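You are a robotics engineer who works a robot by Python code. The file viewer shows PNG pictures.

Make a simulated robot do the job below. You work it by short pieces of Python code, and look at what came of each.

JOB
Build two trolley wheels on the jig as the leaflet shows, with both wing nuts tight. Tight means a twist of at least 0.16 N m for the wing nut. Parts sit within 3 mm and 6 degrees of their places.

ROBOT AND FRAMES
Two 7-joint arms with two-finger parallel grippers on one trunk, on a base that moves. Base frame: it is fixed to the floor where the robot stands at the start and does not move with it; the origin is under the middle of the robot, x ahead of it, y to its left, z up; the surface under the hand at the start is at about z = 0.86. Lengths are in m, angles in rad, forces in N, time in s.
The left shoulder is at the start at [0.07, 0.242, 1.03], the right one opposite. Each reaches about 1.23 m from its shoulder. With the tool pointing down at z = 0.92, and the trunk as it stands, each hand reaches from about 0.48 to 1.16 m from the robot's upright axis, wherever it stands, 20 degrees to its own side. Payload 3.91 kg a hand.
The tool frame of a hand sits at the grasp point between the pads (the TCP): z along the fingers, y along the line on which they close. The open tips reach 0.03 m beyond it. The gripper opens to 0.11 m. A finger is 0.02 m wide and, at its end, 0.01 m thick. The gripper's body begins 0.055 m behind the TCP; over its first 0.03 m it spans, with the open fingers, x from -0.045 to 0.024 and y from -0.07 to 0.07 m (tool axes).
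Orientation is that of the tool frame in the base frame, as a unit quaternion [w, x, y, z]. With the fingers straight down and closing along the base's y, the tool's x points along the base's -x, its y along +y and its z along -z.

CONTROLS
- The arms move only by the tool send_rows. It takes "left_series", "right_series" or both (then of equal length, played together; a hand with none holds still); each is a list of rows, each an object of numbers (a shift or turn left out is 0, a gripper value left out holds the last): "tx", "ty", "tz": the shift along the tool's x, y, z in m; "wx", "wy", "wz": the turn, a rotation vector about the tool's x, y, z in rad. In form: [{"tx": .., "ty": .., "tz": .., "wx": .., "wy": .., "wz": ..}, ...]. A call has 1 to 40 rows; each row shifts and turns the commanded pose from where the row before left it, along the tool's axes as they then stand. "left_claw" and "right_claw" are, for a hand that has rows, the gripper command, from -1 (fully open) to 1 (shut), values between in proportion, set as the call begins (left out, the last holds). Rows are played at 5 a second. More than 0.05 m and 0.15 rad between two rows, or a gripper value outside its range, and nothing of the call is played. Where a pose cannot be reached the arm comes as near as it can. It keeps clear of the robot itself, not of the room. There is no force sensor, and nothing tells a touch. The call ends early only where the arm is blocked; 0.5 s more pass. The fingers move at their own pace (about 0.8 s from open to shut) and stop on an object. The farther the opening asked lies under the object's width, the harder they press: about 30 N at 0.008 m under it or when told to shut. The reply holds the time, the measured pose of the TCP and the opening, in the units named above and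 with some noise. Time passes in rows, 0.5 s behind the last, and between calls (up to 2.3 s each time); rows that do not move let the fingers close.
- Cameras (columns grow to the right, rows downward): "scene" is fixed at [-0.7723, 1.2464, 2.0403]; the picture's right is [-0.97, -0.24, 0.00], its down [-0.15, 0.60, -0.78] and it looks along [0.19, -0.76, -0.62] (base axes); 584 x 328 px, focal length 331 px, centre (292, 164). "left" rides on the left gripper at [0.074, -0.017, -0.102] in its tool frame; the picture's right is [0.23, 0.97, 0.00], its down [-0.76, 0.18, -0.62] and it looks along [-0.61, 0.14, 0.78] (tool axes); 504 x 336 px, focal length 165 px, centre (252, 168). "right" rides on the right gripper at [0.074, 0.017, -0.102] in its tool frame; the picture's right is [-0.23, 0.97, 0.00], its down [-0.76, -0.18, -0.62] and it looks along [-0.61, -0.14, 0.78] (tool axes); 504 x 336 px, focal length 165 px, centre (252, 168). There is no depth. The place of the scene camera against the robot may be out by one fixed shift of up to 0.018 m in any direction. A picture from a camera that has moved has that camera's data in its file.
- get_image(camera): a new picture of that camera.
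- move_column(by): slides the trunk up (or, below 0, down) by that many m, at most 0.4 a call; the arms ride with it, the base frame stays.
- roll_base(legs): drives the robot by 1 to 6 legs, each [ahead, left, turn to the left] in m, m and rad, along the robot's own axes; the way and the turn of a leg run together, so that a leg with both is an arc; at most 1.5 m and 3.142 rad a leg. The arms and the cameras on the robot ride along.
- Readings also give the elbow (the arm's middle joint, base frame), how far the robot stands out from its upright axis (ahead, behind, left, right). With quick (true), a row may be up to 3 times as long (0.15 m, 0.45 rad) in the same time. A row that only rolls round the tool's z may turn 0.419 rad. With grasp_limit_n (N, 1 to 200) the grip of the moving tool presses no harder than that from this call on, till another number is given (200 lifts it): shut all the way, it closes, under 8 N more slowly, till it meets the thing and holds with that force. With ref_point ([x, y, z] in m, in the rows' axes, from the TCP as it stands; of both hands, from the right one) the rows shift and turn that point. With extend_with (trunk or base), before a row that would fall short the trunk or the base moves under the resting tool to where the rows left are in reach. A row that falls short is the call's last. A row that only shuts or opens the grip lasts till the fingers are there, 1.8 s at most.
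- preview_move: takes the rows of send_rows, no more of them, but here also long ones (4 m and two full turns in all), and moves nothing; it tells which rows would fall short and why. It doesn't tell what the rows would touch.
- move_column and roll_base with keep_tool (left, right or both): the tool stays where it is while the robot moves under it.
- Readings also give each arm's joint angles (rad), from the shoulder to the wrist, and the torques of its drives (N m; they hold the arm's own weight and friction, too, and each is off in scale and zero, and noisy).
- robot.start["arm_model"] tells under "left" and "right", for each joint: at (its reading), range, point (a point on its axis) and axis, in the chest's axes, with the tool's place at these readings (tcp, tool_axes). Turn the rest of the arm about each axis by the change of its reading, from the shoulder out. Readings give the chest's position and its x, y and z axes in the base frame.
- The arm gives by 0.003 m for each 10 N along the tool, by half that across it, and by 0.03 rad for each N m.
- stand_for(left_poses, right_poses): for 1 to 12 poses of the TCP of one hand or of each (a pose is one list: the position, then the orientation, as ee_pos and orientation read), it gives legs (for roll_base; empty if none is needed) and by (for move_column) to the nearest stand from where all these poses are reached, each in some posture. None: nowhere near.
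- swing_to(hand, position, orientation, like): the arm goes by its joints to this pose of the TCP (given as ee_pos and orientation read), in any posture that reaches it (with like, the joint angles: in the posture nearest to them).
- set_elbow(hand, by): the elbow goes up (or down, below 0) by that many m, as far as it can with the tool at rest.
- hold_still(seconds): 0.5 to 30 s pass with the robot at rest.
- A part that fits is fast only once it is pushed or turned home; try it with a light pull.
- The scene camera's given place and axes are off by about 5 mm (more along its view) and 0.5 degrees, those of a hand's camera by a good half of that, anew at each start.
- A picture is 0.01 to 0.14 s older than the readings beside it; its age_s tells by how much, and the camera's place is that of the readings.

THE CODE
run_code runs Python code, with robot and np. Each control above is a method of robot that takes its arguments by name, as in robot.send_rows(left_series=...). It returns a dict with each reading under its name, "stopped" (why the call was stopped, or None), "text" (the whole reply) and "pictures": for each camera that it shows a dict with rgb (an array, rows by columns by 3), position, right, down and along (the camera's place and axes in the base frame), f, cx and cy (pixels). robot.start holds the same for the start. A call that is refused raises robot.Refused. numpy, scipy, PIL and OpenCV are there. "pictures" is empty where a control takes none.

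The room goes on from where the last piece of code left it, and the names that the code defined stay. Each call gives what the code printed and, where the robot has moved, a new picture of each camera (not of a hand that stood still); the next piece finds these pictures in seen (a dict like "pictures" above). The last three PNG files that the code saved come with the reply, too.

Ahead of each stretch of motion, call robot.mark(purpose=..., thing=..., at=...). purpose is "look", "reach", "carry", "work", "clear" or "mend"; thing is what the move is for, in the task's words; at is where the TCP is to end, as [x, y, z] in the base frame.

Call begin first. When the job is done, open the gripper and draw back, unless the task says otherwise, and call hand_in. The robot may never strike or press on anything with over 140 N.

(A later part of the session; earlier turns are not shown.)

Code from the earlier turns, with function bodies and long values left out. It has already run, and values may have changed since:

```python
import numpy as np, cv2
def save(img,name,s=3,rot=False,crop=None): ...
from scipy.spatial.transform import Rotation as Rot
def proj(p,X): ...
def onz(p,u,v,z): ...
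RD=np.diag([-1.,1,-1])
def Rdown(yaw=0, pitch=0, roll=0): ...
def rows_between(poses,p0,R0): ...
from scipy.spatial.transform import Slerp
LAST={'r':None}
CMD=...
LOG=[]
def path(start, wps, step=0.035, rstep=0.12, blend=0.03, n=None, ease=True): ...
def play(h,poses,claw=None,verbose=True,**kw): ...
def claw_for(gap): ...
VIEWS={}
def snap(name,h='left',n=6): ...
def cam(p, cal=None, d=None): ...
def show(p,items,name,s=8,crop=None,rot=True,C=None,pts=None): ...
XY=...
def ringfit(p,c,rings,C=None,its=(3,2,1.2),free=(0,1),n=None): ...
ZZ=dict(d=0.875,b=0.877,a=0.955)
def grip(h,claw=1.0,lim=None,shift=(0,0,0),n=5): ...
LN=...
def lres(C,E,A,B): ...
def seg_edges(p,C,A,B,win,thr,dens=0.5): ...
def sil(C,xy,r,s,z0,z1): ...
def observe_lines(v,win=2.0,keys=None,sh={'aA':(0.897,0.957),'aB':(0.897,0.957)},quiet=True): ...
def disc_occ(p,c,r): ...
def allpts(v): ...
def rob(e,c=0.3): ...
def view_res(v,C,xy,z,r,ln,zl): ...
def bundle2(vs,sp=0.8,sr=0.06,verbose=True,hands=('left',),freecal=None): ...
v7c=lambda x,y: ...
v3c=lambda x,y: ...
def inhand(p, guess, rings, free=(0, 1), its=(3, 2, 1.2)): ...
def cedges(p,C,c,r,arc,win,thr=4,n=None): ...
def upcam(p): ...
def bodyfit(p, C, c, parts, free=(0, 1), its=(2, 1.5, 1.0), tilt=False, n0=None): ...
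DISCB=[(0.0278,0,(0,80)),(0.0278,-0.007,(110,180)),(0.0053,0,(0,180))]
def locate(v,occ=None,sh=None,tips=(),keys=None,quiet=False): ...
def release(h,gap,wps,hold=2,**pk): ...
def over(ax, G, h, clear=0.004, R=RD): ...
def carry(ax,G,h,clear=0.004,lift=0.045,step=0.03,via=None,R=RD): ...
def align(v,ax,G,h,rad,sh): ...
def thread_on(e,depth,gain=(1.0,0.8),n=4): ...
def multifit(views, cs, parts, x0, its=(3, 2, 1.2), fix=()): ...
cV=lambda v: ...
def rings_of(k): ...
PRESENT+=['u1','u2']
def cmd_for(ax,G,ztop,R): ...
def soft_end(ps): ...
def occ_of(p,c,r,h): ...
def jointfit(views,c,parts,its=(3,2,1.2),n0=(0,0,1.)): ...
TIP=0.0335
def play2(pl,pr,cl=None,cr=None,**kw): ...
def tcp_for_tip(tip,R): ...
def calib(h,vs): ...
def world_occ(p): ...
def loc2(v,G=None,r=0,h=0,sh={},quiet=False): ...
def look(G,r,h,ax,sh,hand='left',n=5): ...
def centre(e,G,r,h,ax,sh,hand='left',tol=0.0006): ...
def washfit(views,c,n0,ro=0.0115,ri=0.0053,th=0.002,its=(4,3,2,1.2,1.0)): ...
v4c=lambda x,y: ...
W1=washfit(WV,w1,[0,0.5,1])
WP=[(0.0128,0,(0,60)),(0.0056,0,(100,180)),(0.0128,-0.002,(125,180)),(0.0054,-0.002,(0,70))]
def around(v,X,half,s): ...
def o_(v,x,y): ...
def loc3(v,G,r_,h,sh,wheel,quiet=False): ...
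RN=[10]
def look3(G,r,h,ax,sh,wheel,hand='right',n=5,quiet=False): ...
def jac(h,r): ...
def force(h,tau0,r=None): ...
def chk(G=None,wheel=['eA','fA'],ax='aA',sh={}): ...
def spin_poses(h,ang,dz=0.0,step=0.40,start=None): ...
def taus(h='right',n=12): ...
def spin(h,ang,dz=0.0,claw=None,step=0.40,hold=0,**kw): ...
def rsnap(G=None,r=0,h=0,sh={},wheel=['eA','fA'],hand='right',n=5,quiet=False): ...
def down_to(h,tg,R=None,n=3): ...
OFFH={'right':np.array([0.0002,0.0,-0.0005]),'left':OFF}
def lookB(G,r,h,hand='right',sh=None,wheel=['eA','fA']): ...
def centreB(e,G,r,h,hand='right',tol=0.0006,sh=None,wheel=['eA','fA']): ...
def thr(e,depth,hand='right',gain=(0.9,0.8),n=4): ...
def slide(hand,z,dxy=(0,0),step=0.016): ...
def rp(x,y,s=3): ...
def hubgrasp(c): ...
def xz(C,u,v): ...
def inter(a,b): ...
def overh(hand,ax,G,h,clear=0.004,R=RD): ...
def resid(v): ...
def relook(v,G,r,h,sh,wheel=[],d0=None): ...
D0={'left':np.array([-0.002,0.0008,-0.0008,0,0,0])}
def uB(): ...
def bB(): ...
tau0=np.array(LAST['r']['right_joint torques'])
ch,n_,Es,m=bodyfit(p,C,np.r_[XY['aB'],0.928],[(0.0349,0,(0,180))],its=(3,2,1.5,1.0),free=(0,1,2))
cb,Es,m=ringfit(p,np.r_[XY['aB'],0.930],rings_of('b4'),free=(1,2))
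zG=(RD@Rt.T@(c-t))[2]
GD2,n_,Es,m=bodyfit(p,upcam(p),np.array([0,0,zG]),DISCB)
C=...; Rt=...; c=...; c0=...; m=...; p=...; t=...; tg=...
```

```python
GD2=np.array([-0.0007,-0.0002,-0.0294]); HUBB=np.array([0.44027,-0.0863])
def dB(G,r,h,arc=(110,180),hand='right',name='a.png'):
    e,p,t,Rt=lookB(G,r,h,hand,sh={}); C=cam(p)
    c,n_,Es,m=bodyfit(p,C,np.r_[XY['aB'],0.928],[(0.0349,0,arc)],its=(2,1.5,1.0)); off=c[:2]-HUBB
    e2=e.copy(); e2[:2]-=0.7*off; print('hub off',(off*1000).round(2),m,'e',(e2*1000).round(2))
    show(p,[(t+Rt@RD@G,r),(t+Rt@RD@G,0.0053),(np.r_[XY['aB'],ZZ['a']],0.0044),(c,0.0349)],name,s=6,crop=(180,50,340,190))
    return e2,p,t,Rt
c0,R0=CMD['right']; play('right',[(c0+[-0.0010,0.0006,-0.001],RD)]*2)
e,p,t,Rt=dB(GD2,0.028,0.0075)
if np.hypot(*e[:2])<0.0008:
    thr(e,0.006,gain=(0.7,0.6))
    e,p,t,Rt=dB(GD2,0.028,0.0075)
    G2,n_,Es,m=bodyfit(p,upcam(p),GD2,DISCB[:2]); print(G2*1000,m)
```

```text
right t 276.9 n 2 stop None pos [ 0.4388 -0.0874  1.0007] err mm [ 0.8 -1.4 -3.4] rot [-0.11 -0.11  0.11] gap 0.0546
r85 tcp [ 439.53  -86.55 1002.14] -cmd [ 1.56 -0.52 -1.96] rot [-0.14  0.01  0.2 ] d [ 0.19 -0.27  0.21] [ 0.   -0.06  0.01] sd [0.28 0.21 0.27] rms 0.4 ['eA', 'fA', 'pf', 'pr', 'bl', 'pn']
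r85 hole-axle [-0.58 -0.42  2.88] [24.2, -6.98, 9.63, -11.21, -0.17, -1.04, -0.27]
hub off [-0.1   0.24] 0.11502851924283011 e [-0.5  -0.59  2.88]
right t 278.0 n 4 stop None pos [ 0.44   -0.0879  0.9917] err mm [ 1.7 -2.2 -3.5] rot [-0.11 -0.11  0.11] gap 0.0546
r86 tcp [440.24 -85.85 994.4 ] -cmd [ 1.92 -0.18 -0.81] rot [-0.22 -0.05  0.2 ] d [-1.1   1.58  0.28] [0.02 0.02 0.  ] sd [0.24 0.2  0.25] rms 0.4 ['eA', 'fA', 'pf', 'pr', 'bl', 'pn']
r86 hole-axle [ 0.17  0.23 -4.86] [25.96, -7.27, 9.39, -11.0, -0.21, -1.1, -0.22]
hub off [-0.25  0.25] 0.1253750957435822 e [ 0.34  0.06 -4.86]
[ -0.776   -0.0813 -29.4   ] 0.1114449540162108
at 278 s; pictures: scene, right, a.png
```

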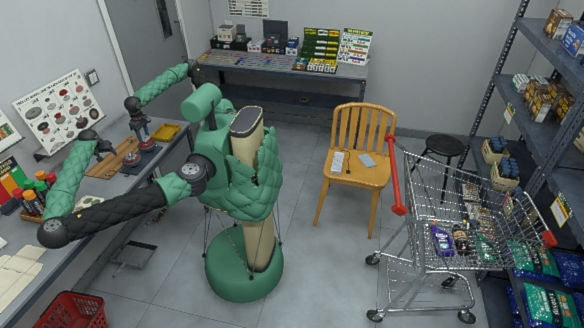

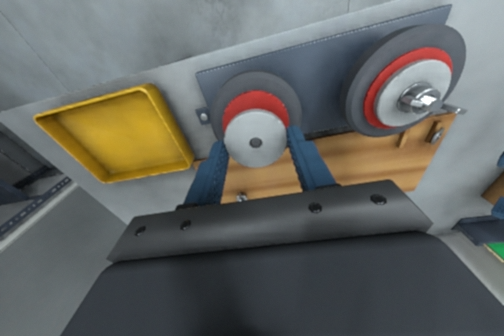

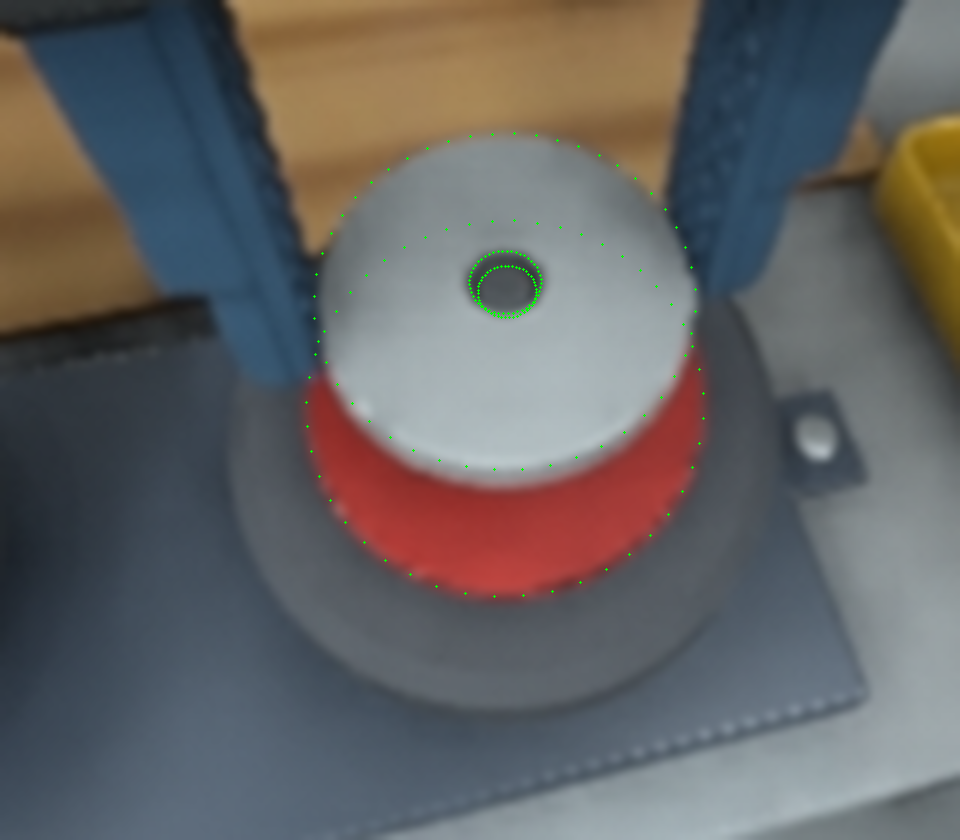

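```python
tau0=np.array(LAST['r']['right_joint torques'])
slide('right',0.9686,(-0.0002,0),step=0.011)
e,p,t,Rt=lookB(GD2,0.028,0.0075,sh={}); print('top',(t+Rt@RD@GD2)*1000,force('right',tau0))
if e[2]<-0.030:
    robot.mark(purpose='clear',thing='grey disc',at=[0.497,-0.095,0.99])
    c0,R0=CMD['right']
    release('right',0.068,[(c0+[0,0,0.018],RD),(np.array([0.497,-0.095,0.99]),RD)],step=0.025,blend=0.015)
    p,t,Rt=rsnap(sh={},wheel=[]); C=cam(p)
    c,n_,Es,m=bodyfit(p,C,np.r_[XY['aB'],0.937],[(0.0279,0,(0,180))],its=(3,2,1.5,1.0),free=(0,1,2)); print('disc',c*1000,m)
    ch,n_,Es,m=bodyfit(p,C,np.r_[HUBB,0.928],[(0.0349,0,(0,180))],its=(2,1.5,1.0),free=(0,1,2)); print('hub',ch*1000,m)
    ct,n_,Es,m=bodyfit(p,C,np.r_[XY['aB'],ZZ['a']],[(0.0042,0,(0,180))]); print('tip',ct*1000,m)
    show(p,[(c,0.0279),(ch,0.0349)],'a.png',s=7,crop=(180,0,330,130))
q=snap('v57','left',6); t,Rt=loc3('v57',None,0,0,{},[]); resid('v57')
W1b=washfit(['v50','v51','v56' if False else 'v57'],W1[0],W1[1],ro=0.0127,ri=0.0056,th=0.0025,its=(3,2,1.2,1.0))
u=proj(cam(q),W1[0]).astype(int); show(q,[(W1b[0],W1b[2],W1b[1]),(W1b[0],W1b[3],W1b[1])],'b.png',s=14,crop=(u[0]-40,max(0,u[1]-35),u[0]+30,u[1]+35))
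```

```text
right t 279.3 n 5 stop None pos [ 0.4404 -0.0878  0.9661] err mm [ 2.3 -2.1 -2.5] rot [-0.23 -0.23  0.11] gap 0.0546
r87 tcp [439.9  -85.45 967.05] -cmd [ 1.78  0.22 -1.55] rot [-0.33 -0.08  0.19] d [-0.11  0.47  1.16] [-0.15  0.12 -0.06] sd [0.29 0.19 0.2 ] rms 0.44 ['eA', 'fA', 'pf', 'pr', 'bl', 'pn']
r87 hole-axle [ -0.16   0.58 -32.21] [24.77, -8.59, 9.12, -9.52, 0.6, -1.14, -0.2]
top [439.244  -85.8228 937.6545] [ 3.696  -0.8222  1.2354]
right t 281.4 n 7 stop None pos [ 0.499  -0.0964  0.9876] err mm [ 2.  -1.4 -2.4] rot [-0.23 -0.11  0.11] gap 0.0676
r88 tcp [497.93 -95.03 989.01] -cmd [ 0.93 -0.03 -0.99] rot [-0.24  0.01  0.29] d [0.56 0.12 0.16] [-0.01  0.01  0.02] sd [0.29 0.45 0.25] rms 0.28 ['pf', 'bf', 'bl', 'br']
disc [440.5393 -86.3567 937.2371] 0.09302890331933984
hub [441.7557 -86.8733 929.028 ] 0.12214464266213505
tip [440.6246 -86.7298 962.3635] 0.19473650594095043
v57 tcp [ 510.91  136.43 1009.93] -cmd [1.01 1.63 0.63] rot [ 0.07  0.01 -0.21] d [ 0.12  0.   -1.61] [ 0.04  0.02 -0.  ] sd [0.33 1.   0.7 ] rms 0.36 ['pf', 'bf']
v57 {'pf': (14, -0.02, 0.15), 'bf': (55, 0.17, 0.23)}
top centre [538.4491 166.3192 875.287 ] normal [-0.0289  0.5988  0.8004] tilt 36.8 az 93.0 ro ri 0.01264183575883442 0.006366314156562263 med 0.2183464430026631
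at 281 s; pictures: scene, right, a.png, b.png
```

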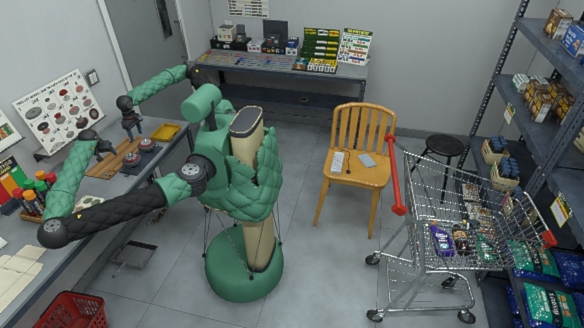

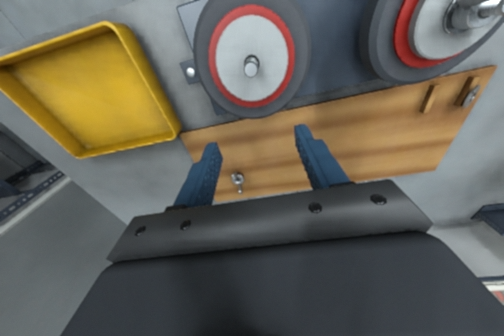

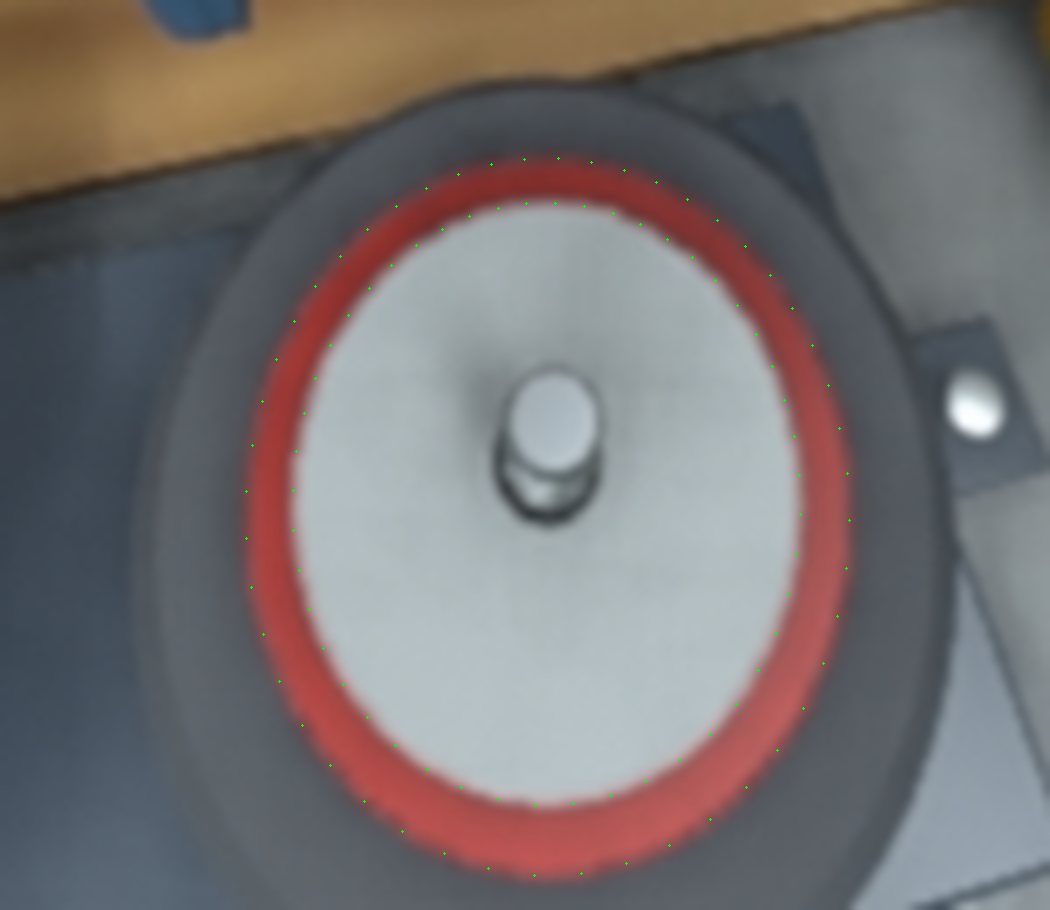

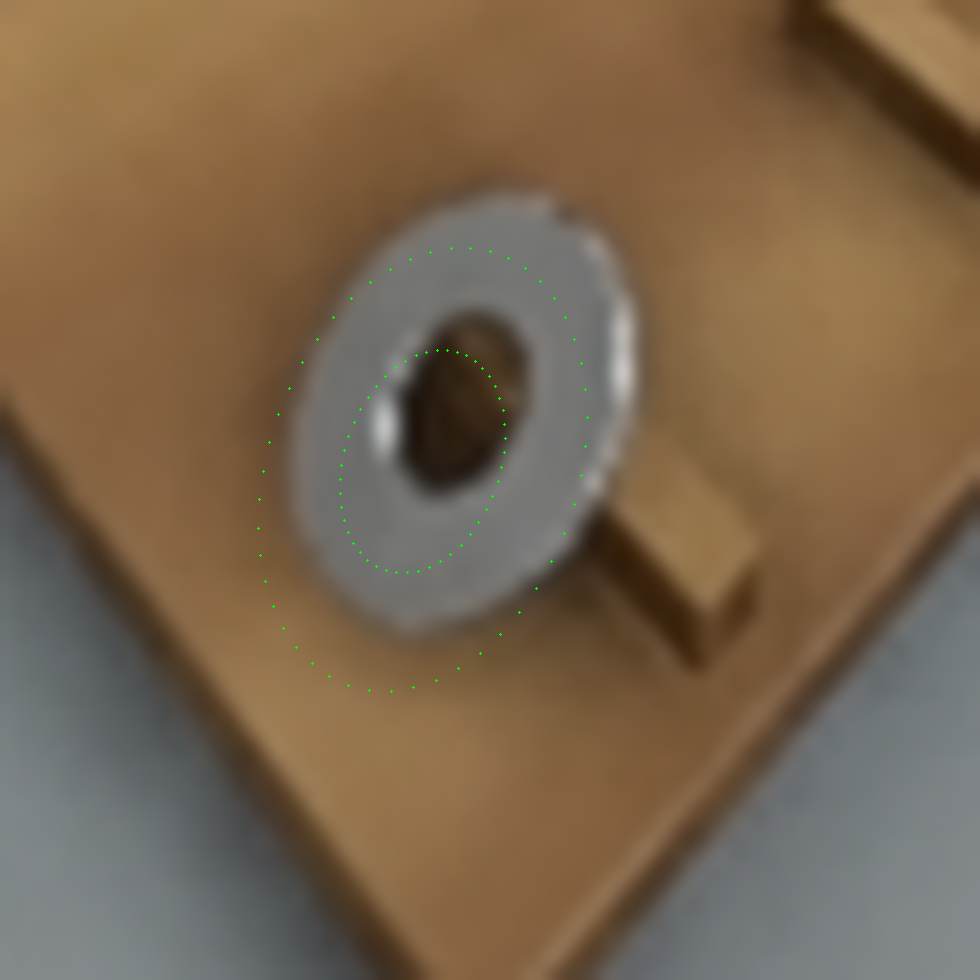

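```python
RWB=Rdown(90,-32); nW=-RWB[:,2]; print(nW,RWB[:,1])
gW=W1[0]+nW*(TIP-0.0028); preW=gW+0.028*nW; print(gW,preW)
c0,R0=CMD['left']; sl=Slerp([0,1],Rot.from_matrix([R0,RWB]))
pl=soft_end(path(CMD['left'],[(np.array([0.53,0.19,0.985]),sl(0.72).as_matrix()),(preW+0.02*nW+[0,0,0.005],sl(0.93).as_matrix()),(preW,RWB)],step=0.02,rstep=0.145,blend=0.02))
RN24=Rdown(24.5); tg=np.r_[XY['n1'],0.936]+[-0.0015,0,0]
pr=soft_end(path(CMD['right'],[(tg+[-0.015,0.008,0.022],Rdown(22)),(tg,RN24)],step=0.025,blend=0.02))
prr=pr+[pr[-1]]*(len(pl)-len(pr))
pv=robot.preview_move(left_series=rows_between(pl+[(gW,RWB)],*CMD['left']),right_series=rows_between(prr+[prr[-1]],*CMD['right']))['text']; print(len(pl),len(pr),pv)
print(max(np.linalg.norm([r['wx'],r['wy'],r['wz']]) for r in rows_between(pl,*CMD['left'])))
if pv.startswith('every'):
    robot.mark(purpose='reach',thing='washer',at=[float(x) for x in gW])
    play2(pl,pr,claw_for(0.037),claw_for(0.038))
    print(LAST['r']['left_joint angles'],LAST['r']['left_elbow'])
    D0['left']=np.zeros(6)
    q=snap('v58','left',6); t,Rt=loc3('v58',None,0,0,{},[]); resid('v58')
    u=proj(cam(q),W1[0]).astype(int); show(q,[(W1[0],W1[2],W1[1]),(W1[0],W1[3],W1[1])],'b.png',s=10,crop=(u[0]-55,max(0,u[1]-45),u[0]+55,u[1]+55))
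```

```text
[0.     0.5299 0.848 ] [-1.  0.  0.]
[0.5385 0.1828 0.8994] [0.5385 0.1977 0.9231]
21 8 every row is in reach
0.1449012876117402
left t 286.5 n 21 stop None pos [0.5374 0.1977 0.9254] err mm [-1.1  0.   2.3] rot [-0.18 -0.11 -0.39] gap 0.0374
right t 286.5 n 21 stop None pos [ 0.6078 -0.1526  0.9355] err mm [ 1.4 -1.9 -0.5] rot [ 0.02 -0.11  0.1 ] gap 0.0373
[1.696, 1.077, -1.59, 2.093, -1.166, 1.147, -0.627] [0.2337, 0.7011, 1.0642]
v58 tcp [538.12 198.64 928.  ] -cmd [-0.42  0.98  4.86] rot [-0.37 -0.35 -0.5 ] d [ 0.47 -0.    0.27] [-0.01 -0.01  0.02] sd [0.62 1.   0.93] rms 0.38 ['bf']
v58 {'bf': (36, 0.01, 0.29)}
at 287 s; pictures: scene, right, left, b.png
```

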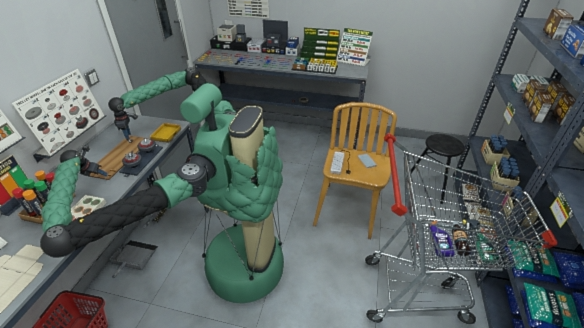

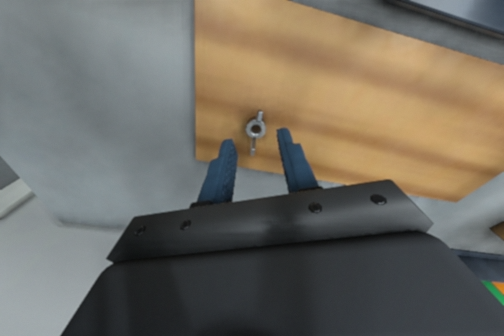

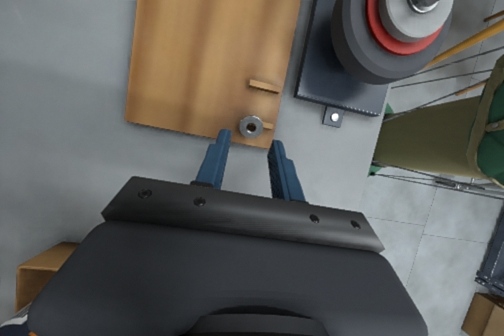

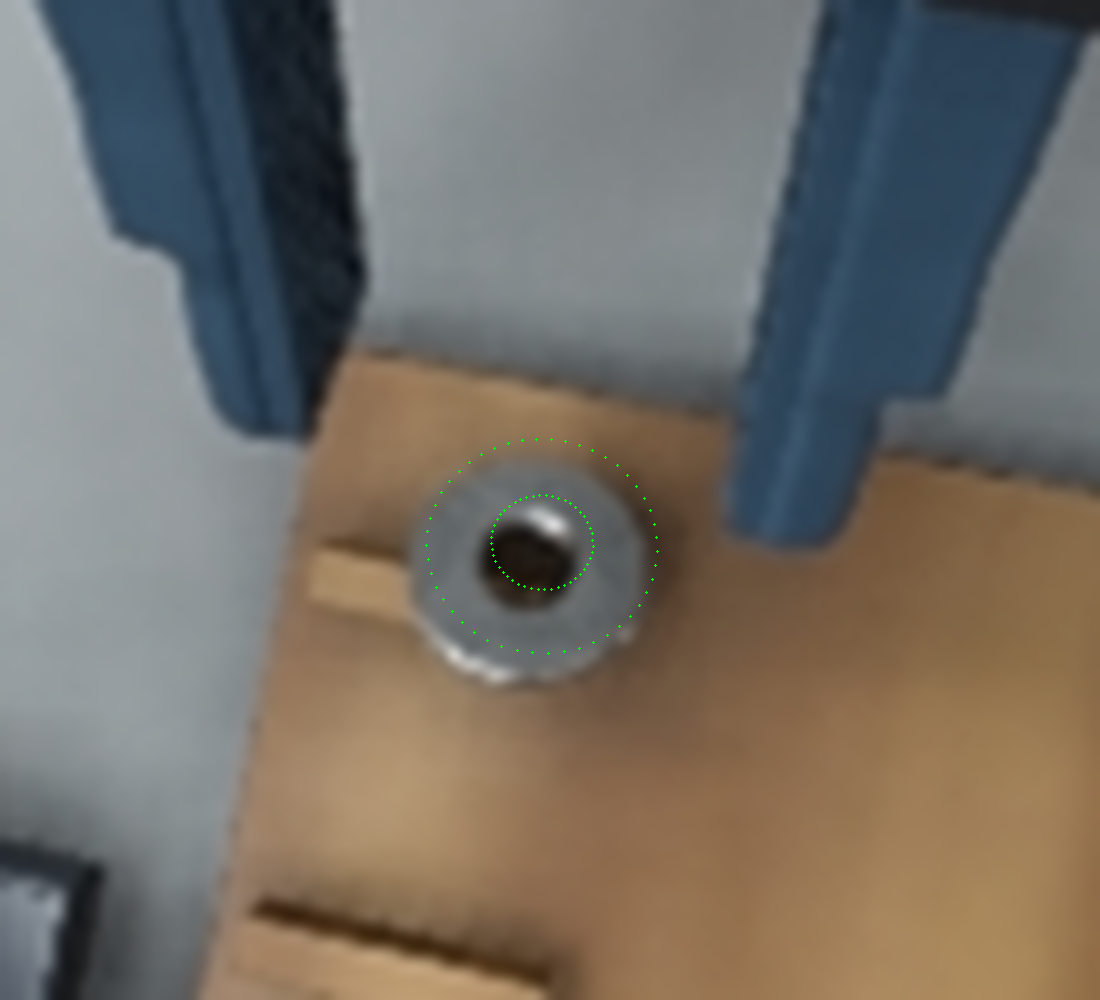

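```python
for v,q in VIEWS.items():
    if 'hand' not in q or q.get('d') is None or not np.any(q['d']): continue
    C=cam(q)
    if C['position'][0]<0.507 or C['position'][2]>1.06: continue
    q2=dict(q); q2.pop('occ',None)
    E=seg_edges(q2,C,np.array([0.505,-0.2,0.865]),np.array([0.505,0.175,0.865]),3.0,5.0)
    if len(E)>15:
        X=np.array([onz(C,u,w,0.865) for u,w in E]); k=np.polyfit(X[:,1],X[:,0],1); print(v,C['position'].round(3),len(E),X[:,1].min().round(2),X[:,1].max().round(2),(k[1]*1000).round(2),k[0].round(4),'mean',(X[:,0]-0.003*X[:,1]).mean().round(5))
save(VIEWS['v58']['rgb'],'a.png',s=4,rot=True,crop=(100,0,460,200))
```

```text
at 287 s; pictures: a.png
```

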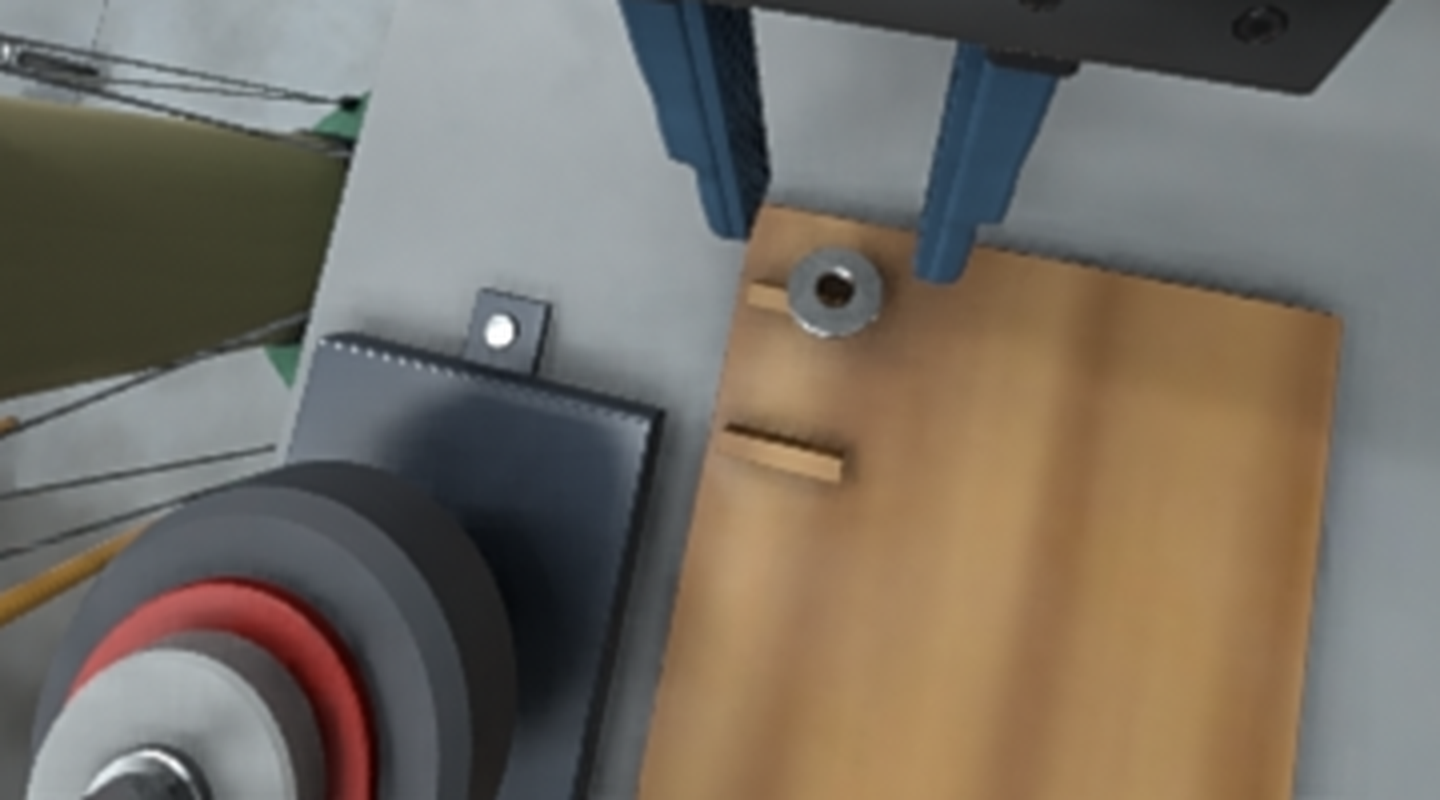

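```python
q=VIEWS['v58']; C=cam(q); print([onz(C,460-x/4,200-y/4,0.865).round(4) for x,y in((748,245),(650,720),(1342,320))])
res=[]
for v,q in VIEWS.items():
    if 'hand' not in q or q.get('d') is None or not np.any(q['d']): continue
    C=cam(q)
    if C['position'][0]<0.512 or C['position'][2]>1.08: continue
    q2=dict(q); q2.pop('occ',None); pts=[]
    for y0 in np.arange(-0.2,0.17,0.06):
        E=seg_edges(q2,C,np.array([0.510,y0,0.865]),np.array([0.510,y0+0.06,0.865]),4.0,6.0)
        if len(E)>8: pts+=[onz(C,u,w,0.865) for u,w in E]
    if len(pts)>15:
        X=np.array(pts); print(v,C['position'].round(3),len(X),X[:,1].min().round(2),X[:,1].max().round(2),'median',np.median(X[:,0]-0.003*X[:,1]).round(5),np.std(X[:,0]-0.003*X[:,1]).round(5))
```

```text
[array([0.5091, 0.1702, 0.865 ]), array([0.508, 0.039, 0.865]), array([0.6696, 0.1818, 0.865 ])]
v13 [ 0.516 -0.006  1.003] 95 -0.02 0.16 median 0.51013 0.00014
v14 [ 0.516 -0.007  1.003] 97 -0.02 0.16 median 0.51011 0.00016
v47 [0.54  0.048 1.006] 45 0.11 0.18 median 0.50936 0.00019
v48 [0.54  0.047 1.005] 47 0.11 0.18 median 0.50949 0.00022
v50 [0.553 0.103 1.042] 139 -0.1 0.16 median 0.51001 0.00025
v51 [0.546 0.102 1.03 ] 132 -0.08 0.16 median 0.50984 0.00023
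v52 [0.544 0.105 1.029] 142 -0.08 0.18 median 0.51048 0.00038
r29 [0.544 0.005 1.026] 74 -0.19 -0.07 median 0.50983 7e-05
r30 [0.544 0.001 0.999] 49 -0.15 -0.08 median 0.50981 5e-05
r81 [ 0.549 -0.074  1.026] 21 -0.2 -0.17 median 0.50988 4e-05
r82 [ 0.549 -0.073  1.001] 16 -0.2 -0.18 median 0.50987 6e-05
v58 [0.553 0.189 1.058] 60 0.02 0.16 median 0.50843 0.00025
at 287 s; pictures: none, as the robot has not moved
```

```python
LN['bn']=[0,0.5099,0.003,(-0.19,0.175),'B',1]
LN['bl2']=[1,LN['bl'][1]+0.0001,LN['bl'][2],(0.515,0.66),'B',1]
def locW(v,wheel=['eA','fA'],G=None,r=0,h=0):
    keep={k:LN.pop(k) for k in ('pf','pl','pr','pn','br') if k in LN}
    try:
        for i in range(2):
            t,Rt=loc3(v,G,r,h,{},wheel,quiet=i==0); D0['left']=VIEWS[v]['d'].copy()
        resid(v)
    finally: LN.update(keep); D0['left']=np.zeros(6)
    return t,Rt
D0['left']=np.array([0.001,0.002,-0.002,0,0,0]); t,Rt=locW('v58',[])
q=VIEWS['v58']; C=cam(q)
W1c=washfit(['v50','v51','v58'],W1[0],W1[1],ro=0.0127,ri=0.0056,th=0.0025,its=(3,2,1.2,1.0))
rib=np.array([[x,y,0.871] for x in(0.515,0.551) for y in(0.158,0.164)])
u=proj(C,W1c[0]).astype(int); show(q,[(W1c[0],W1c[2],W1c[1]),(W1c[0],W1c[3],W1c[1])],'b.png',s=14,crop=(u[0]-35,u[1]-30,u[0]+35,u[1]+30),pts=proj(C,rib))
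print('rel in tool',RD@Rt.T@(W1c[0]-t)*1000)
```

```text
v58 tcp [539.26 200.62 926.27] -cmd [0.72 2.96 3.13] rot [-0.35 -0.35 -0.52] d [ 1.6   1.93 -1.46] [ 0.01 -0.01 -0.  ] sd [0.3  0.26 0.25] rms 0.38 ['bf', 'bn', 'bl2']
v58 {'bf': (34, 0.06, 0.28), 'bn': (48, -0.04, 0.23), 'bl2': (59, 0.04, 0.21)}
top centre [538.4022 166.6962 874.3591] normal [-0.0308  0.6027  0.7974] tilt 37.1 az 93.0 ro ri 0.01280955125539311 0.00592011568591243 med 0.2065564882610749
rel in tool [ -0.8868   0.8676 -62.0044]
at 287 s; pictures: b.png
```

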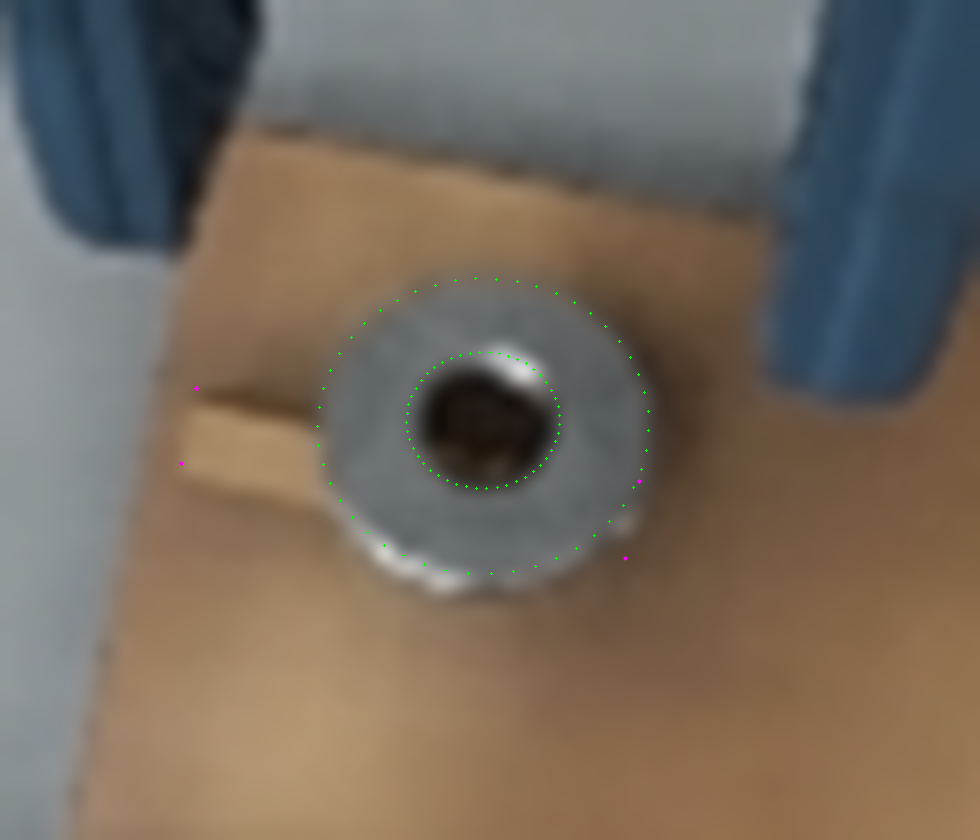

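```python
Wc=np.array([0.5384,0.1666,0.8740]); Wn=np.array([-0.01,0.55,0.835]); Wn/=np.linalg.norm(Wn)
rel=RD@Rt.T@(Wc-t); want=np.array([0.0015,0,-0.0330]); c0,R0=CMD['left']
Rg=Rot.from_euler('y',2.0,degrees=True).as_matrix()@RWB   # far finger a little deeper
print('y axis',Rg[:,1],'z',Rg[:,2])
tw=Wc-Rg@RD@want; tg=c0+(tw-t); print(rel*1000,tw,tg)
sl=Slerp([0,1],Rot.from_matrix([R0,Rg]))
play('left',[(c0+(tg-c0)*f,sl(min(1,1.5*f)).as_matrix()) for f in (0.35,0.7,0.92,1.0)])
D0['left']=VIEWS['v58']['d'].copy(); q=snap('v59','left',6); t,Rt=locW('v59',[]); C=cam(q)
W1d=washfit(['v50','v51','v58','v59'],Wc,Wn,ro=0.0127,ri=0.0056,th=0.0025,its=(2,1.5,1.2,1.0))
print('rel in tool',RD@Rt.T@(W1d[0]-t)*1000, RD@Rt.T@(Wc-t)*1000,LAST['r']['left_joint torques'])
u=proj(C,W1d[0]).astype(int); tips=np.array([t+Rt@np.array([a*0.01,b*LAST['r']['left_finger_gap']/2,TIP]) for a in(-1,1) for b in(-1,1)])
show(q,[(W1d[0],W1d[2],W1d[1]),(W1d[0],W1d[3],W1d[1])],'b.png',s=12,crop=(u[0]-45,u[1]-35,u[0]+45,u[1]+35),pts=proj(C,tips))
```

```text
y axis [-0.9994  0.      0.0349] z [-0.0296 -0.5299 -0.8475]
[ -0.776    0.8712 -62.3592] [0.5394 0.1828 0.9028] [0.5387 0.1799 0.8996]
left t 287.8 n 4 stop None pos [0.5372 0.1829 0.9025] err mm [-1.5  3.   2.9] rot [-0.28 -0.19  0.16] gap 0.0374
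v59 tcp [539.23 184.07 904.56] -cmd [0.54 4.22 4.93] rot [-0.49 -0.29 -0.03] d [1.97 0.93 1.98] [ 0.   -0.02 -0.02] sd [0.29 0.24 0.2 ] rms 0.38 ['bf', 'bl', 'bn']
v59 {'bf': (30, -0.01, 0.24), 'bl': (58, 0.02, 0.19), 'bn': (40, -0.03, 0.2)}
top centre [538.4085 166.6118 874.5718] normal [-0.0389  0.605   0.7953] tilt 37.3 az 94.0 ro ri 0.01287600172492513 0.005862575473183503 med 0.19388746513815425
rel in tool [  1.3831  -0.0899 -34.6845] [  1.6802  -0.0984 -35.1731] [38.83, -3.43, 15.21, -0.81, 0.56, -0.23, 0.02]
at 288 s; pictures: scene, left, b.png
```

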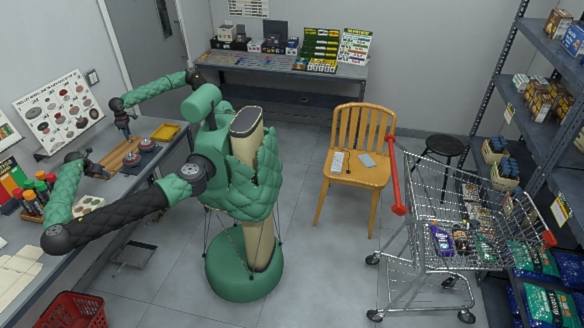

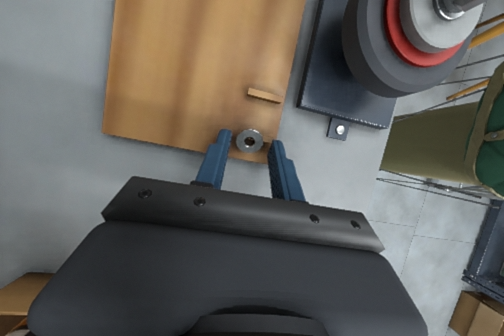

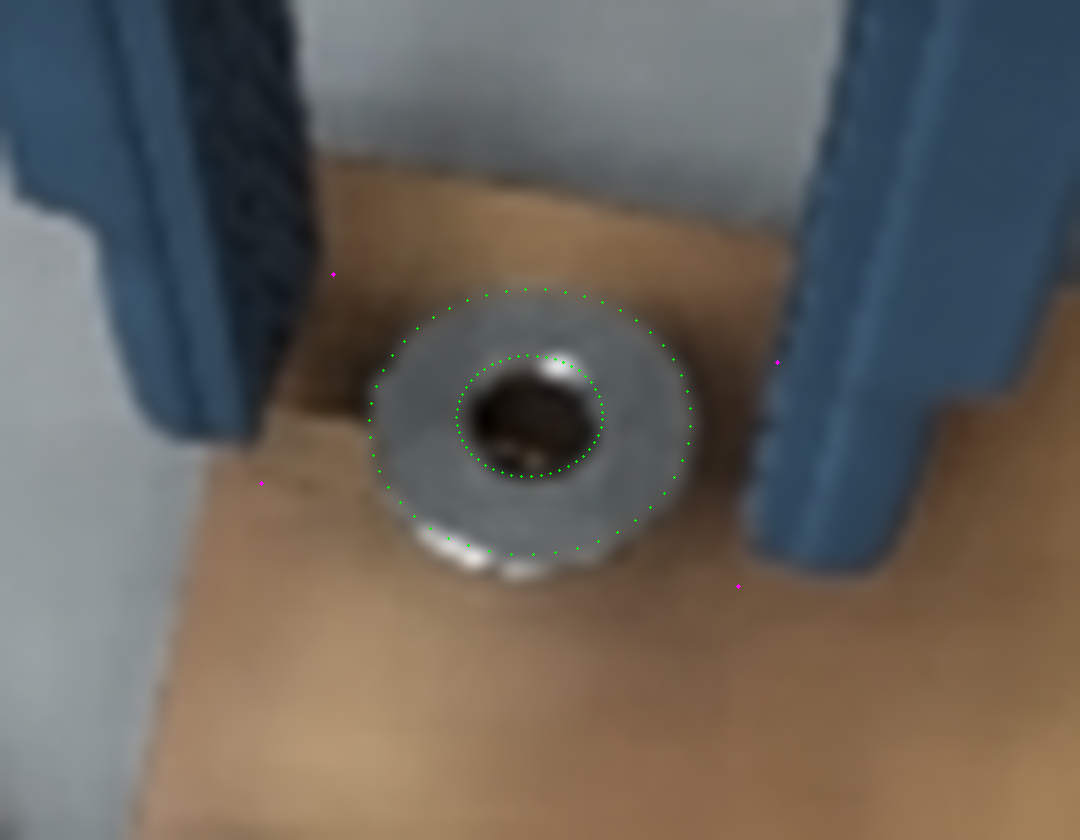

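```python
tauW=np.array(LAST['r']['left_joint torques']); print([l[2]['left_joint torques'] for l in LOG[-3:]])
Wc=np.array([0.5384,0.1666,0.8743]); c0,R0=CMD['left']
Rg=Rot.from_euler('y',4.0,degrees=True).as_matrix()@RWB; Rerr=Rt@R0.T
tw=Wc-Rerr@Rg@RD@np.array([0.0033,0,-0.0294]); tg=c0+(tw-t); print((tw-t)*1000)
sl=Slerp([0,1],Rot.from_matrix([R0,Rg]))
play('left',[(c0+(tg-c0)*f,sl(min(1,2*f)).as_matrix()) for f in (0.45,0.8,1.0)])
def wlook(v):
    D0['left']=np.array([0.0015,0.001,0.0005,0,0,0]); q=snap(v,'left',6); t,Rt=locW(v,[]); C=cam(q)
    c,n_,Es,m=bodyfit(q,C,Wc,[(0.0128,0,(0,60)),(0.0128,-0.0025,(120,180)),(0.0056,0,(120,180))],n0=Wn,its=(2,1.5,1.0)); print('washer',c*1000,m)
    print('rel in tool',RD@Rt.T@(Wc-t)*1000,LAST['r']['left_joint torques'],force('left',tauW))
    u=proj(C,Wc).astype(int); tips=np.array([t+Rt@np.array([a*0.01,b*LAST['r']['left_finger_gap']/2,TIP]) for a in(-1,1) for b in(-1,1)])
    show(q,[(Wc,0.0128,Wn),(Wc,0.0057,Wn)],'b.png',s=12,crop=(u[0]-45,u[1]-35,u[0]+45,u[1]+35),pts=proj(C,tips)); return t,Rt
t,Rt=wlook('v60')
```

```text
[[38.21, -4.03, 15.28, -1.05, 0.52, -0.25, 0.09], [38.21, -4.03, 15.28, -1.05, 0.52, -0.25, 0.09], [38.83, -3.43, 15.21, -0.81, 0.56, -0.23, 0.02]]
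[ 0.9057 -4.4681 -3.7448]
left t 288.6 n 3 stop None pos [0.5396 0.1768 0.9006] err mm [0.  1.4 4.7] rot [-0.21  0.12 -0.33] gap 0.0374
v60 tcp [541.07 178.93 901.47] -cmd [1.48 3.55 5.58] rot [-0.34 -0.07 -0.35] d [0.8  1.2  0.17] [ 0.01 -0.01 -0.02] sd [0.27 0.24 0.19] rms 0.34 ['bf', 'bl', 'bn']
v60 {'bf': (29, 0.03, 0.25), 'bl': (63, -0.01, 0.26), 'bn': (41, -0.01, 0.24)}
washer [538.0488 165.7666 874.3   ] 0.19629885877093955
rel in tool [  4.159    0.7224 -29.6601] [38.97, -2.74, 14.17, -1.02, 0.46, -0.06, 0.08] [ 0.0645 -1.0602  0.5692]
at 289 s; pictures: scene, left, b.png
```

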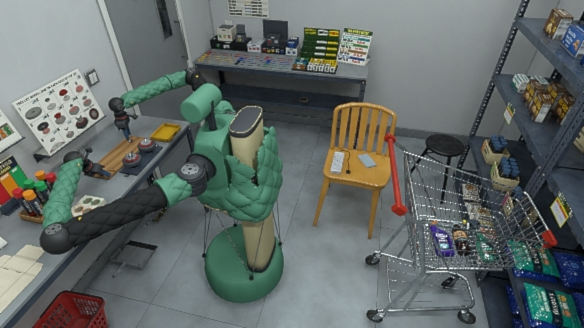

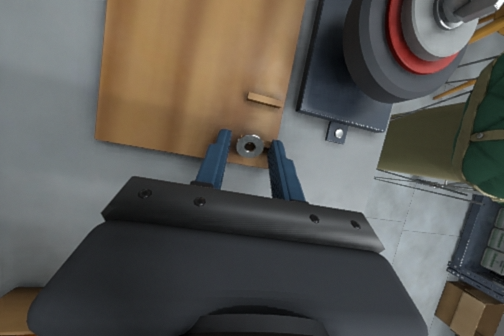

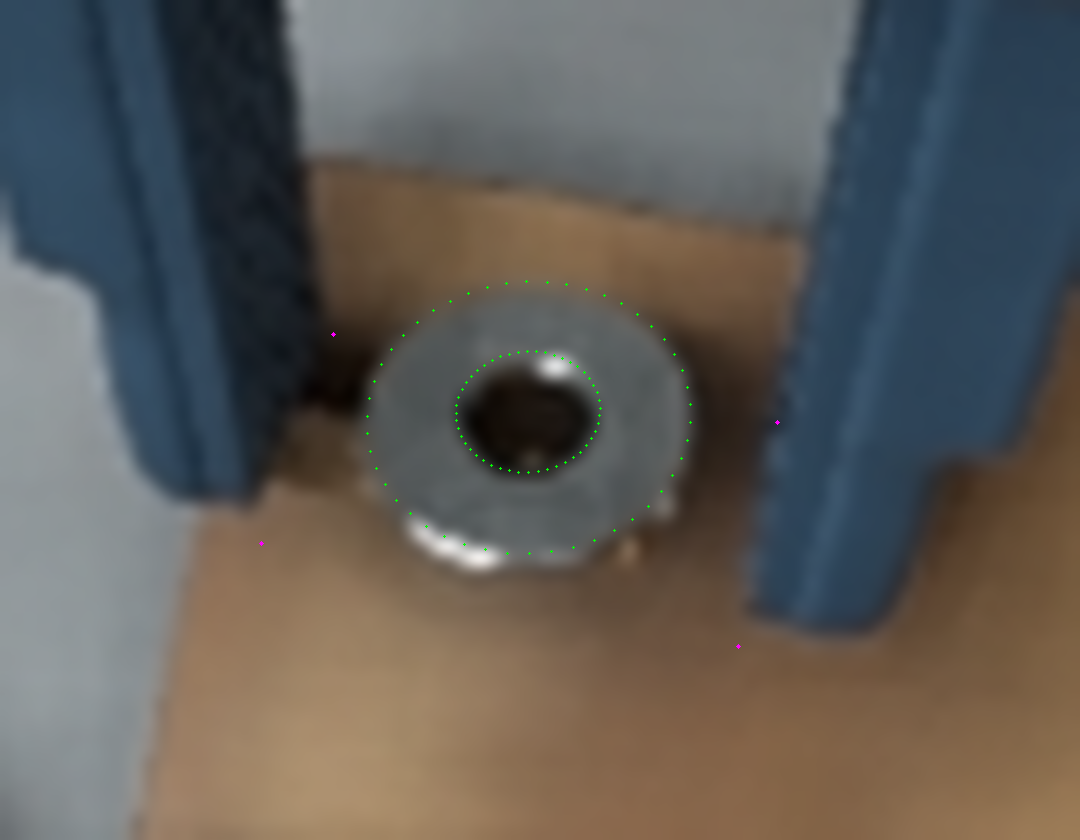

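```python
q=VIEWS['v60']; C=cam(q); u=proj(C,Wc).astype(int)
print([onz(C,u[0]+45-x/12,u[1]+35-y/12,0.872).round(4) for x,y in((636,560),(672,512),(275,410),(262,478))])
c0,R0=CMD['left']; d=0.0015*R0[:,2]+0.0007*R0[:,1]
play('left',[(c0+0.6*d,R0),(c0+d,R0)])
t,Rt=wlook('v61')
```

```text
[array([0.5487, 0.1567, 0.872 ]), array([0.5508, 0.1609, 0.872 ]), array([0.5172, 0.1626, 0.872 ]), array([0.5173, 0.157 , 0.872 ])]
left t 289.2 n 2 stop None pos [0.5391 0.1767 0.9006] err mm [0.3 2.1 5.9] rot [-0.21 -0.04 -0.29] gap 0.0375
v61 tcp [540.68 178.83 901.44] -cmd [1.88 4.24 6.78] rot [-0.36 -0.18 -0.27] d [0.98 0.8  0.7 ] [ 0.   -0.02  0.01] sd [0.27 0.24 0.19] rms 0.35 ['bf', 'bl', 'bn']
v61 {'bf': (29, 0.01, 0.26), 'bl': (58, -0.01, 0.27), 'bn': (40, 0.0, 0.22)}
washer [538.6247 166.9018 874.3   ] 0.28802218513800304
rel in tool [  4.2352   0.4054 -29.5555] [36.02, -3.77, 13.19, 0.53, 0.56, 0.17, -0.05] [1.6456 0.6535 4.1258]
at 289 s; pictures: scene, b.png
```

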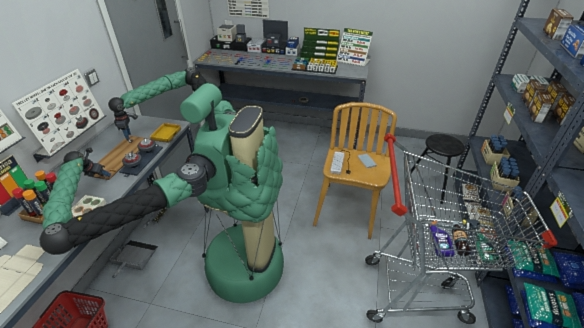

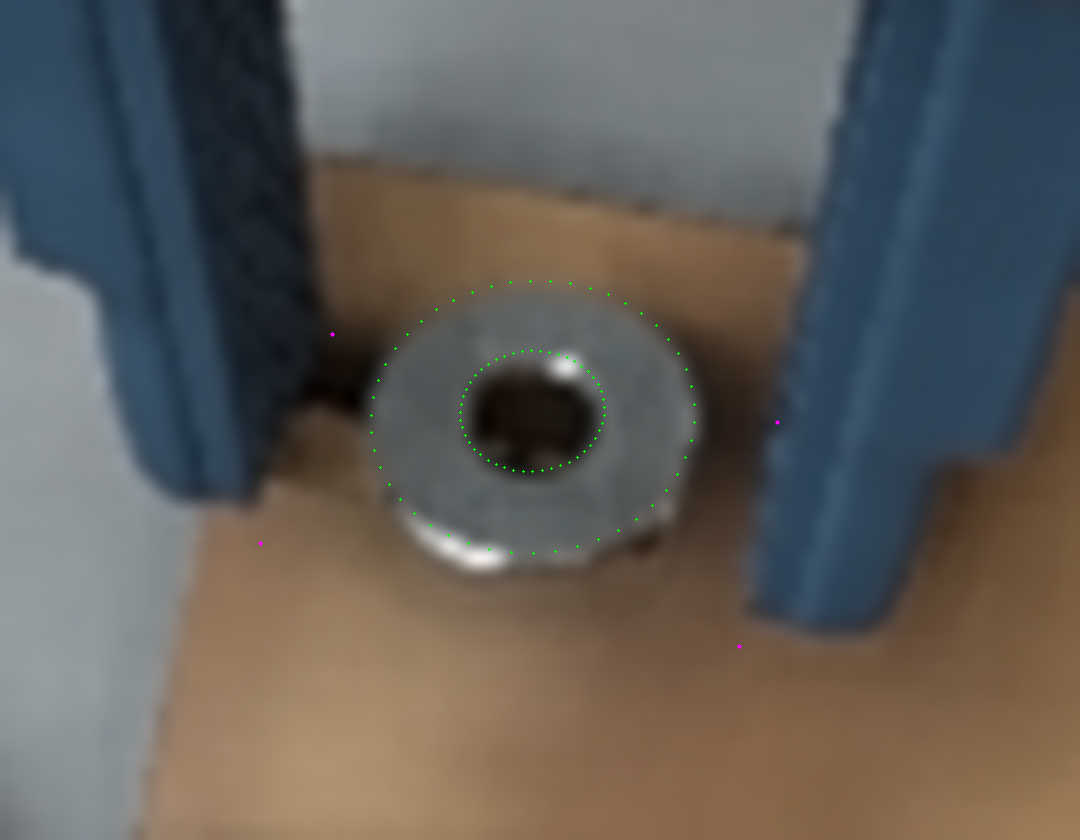

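```python
grip('left',claw_for(0.012),15,n=4)
t,Rt=wlook('v62')
```

```text
left t 291.0 n 4 stop None pos [0.5392 0.177  0.9009] err mm [0.4 2.4 6.2] rot [-0.29 -0.27 -0.22] gap 0.0253
v62 tcp [540.81 179.12 901.74] -cmd [2.01 4.53 7.07] rot [-0.42 -0.34 -0.21] d [ 0.87  0.93 -0.43] [ 0.01 -0.01  0.02] sd [0.27 0.24 0.19] rms 0.33 ['bf', 'bl', 'bn']
v62 {'bf': (30, 0.01, 0.26), 'bl': (63, 0.0, 0.25), 'bn': (41, -0.05, 0.22)}
washer [538.4509 168.6844 874.3   ] 0.265686243680211
rel in tool [  4.1846   0.6054 -29.9588] [36.34, -4.0, 13.06, 0.95, 0.54, -0.09, 0.04] [1.212  1.8289 4.0838]
at 291 s; pictures: scene, left, b.png
```

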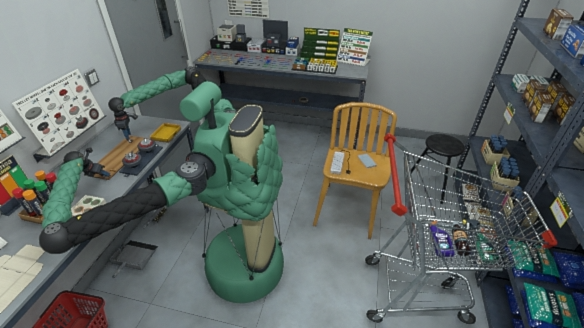

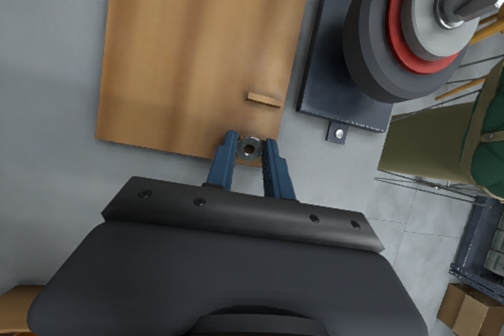

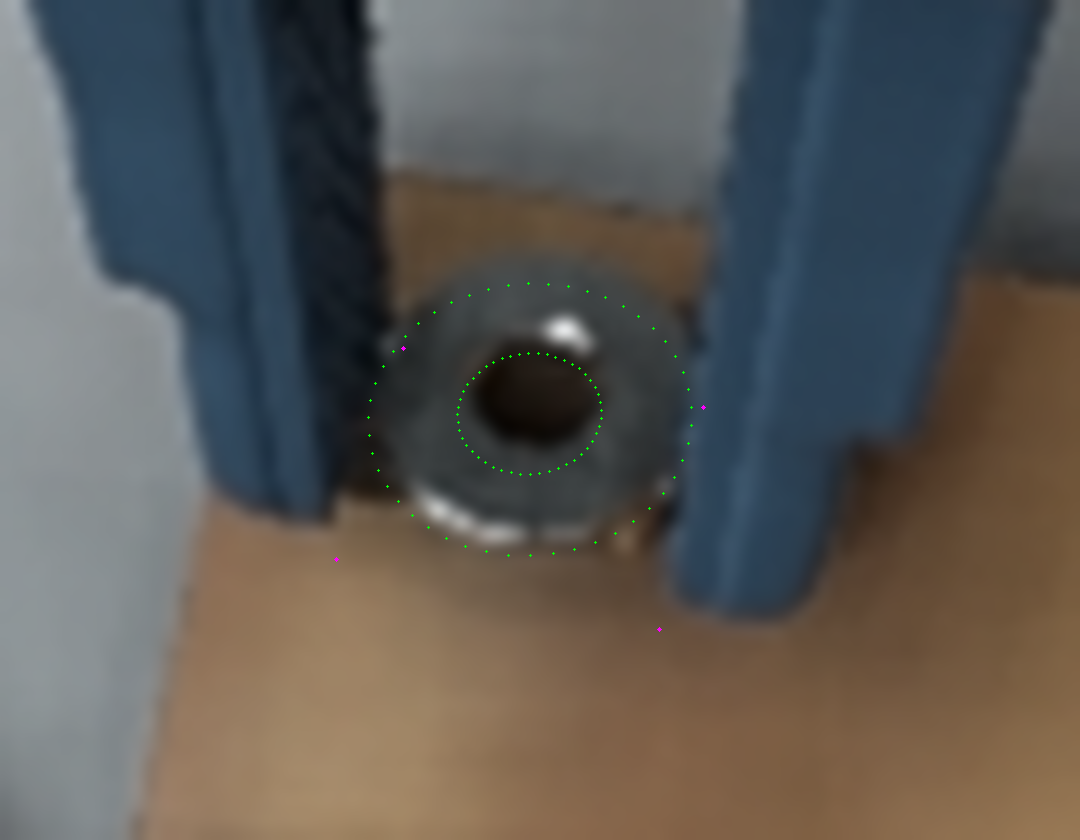

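```python
robot.mark(purpose='carry',thing='washer',at=[0.4394,-0.0864,0.972])
c0,R0=CMD['left']; up=np.array([0,0.35,0.94])
play('left',[(c0+up*0.003,R0),(c0+up*0.008,R0)])
D0['left']=np.array([0.0015,0.001,0.0005,0,0,0]); q=snap('v63','left',6); t,Rt=locW('v63',[]); U=upcam(q)
for v in('v62','v63'):
    g,n_,Es,m=bodyfit(VIEWS[v],upcam(VIEWS[v]),np.array([0.0062,0,-0.0297]),WP,its=(2,1.5,1.0)); print(v,g*1000,m)
    g2,n2,Es,m=bodyfit(VIEWS[v],upcam(VIEWS[v]),g,WP,its=(1.5,1.0),tilt=True,free=(0,1,2)); print(v,g2*1000,np.degrees(n2[:2]),m)
show(q,[(g,0.0128),(g,0.0056)],'b.png',s=12,crop=(205,110,295,180),C=U)
```

```text
left t 291.9 n 2 stop None pos [0.5381 0.1794 0.9064] err mm [-0.7  2.   4.2] rot [-0.05 -0.3  -0.05] gap 0.0253
v63 tcp [540.18 179.8  907.22] -cmd [1.37 2.41 5.04] rot [-0.35 -0.41 -0.25] d [ 1.07 -0.94 -0.32] [-0.03 -0.01  0.05] sd [0.28 0.26 0.2 ] rms 0.34 ['bf', 'bl', 'bn']
v63 {'bf': (33, -0.0, 0.28), 'bl': (62, -0.04, 0.23), 'bn': (42, -0.02, 0.23)}
v62 [  7.097    0.3784 -29.7   ] 0.3172744562465045
v62 [ 14.0048   1.8225 -41.2526] [-10.0074  -4.0951] 0.16962284109731957
v63 [  7.3649  -0.0165 -29.7   ] 0.221028482565439
v63 [ 10.0341   1.0332 -33.8197] [-2.2185  3.6801] 0.15056432695068558
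at 292 s; pictures: scene, left, b.png
```

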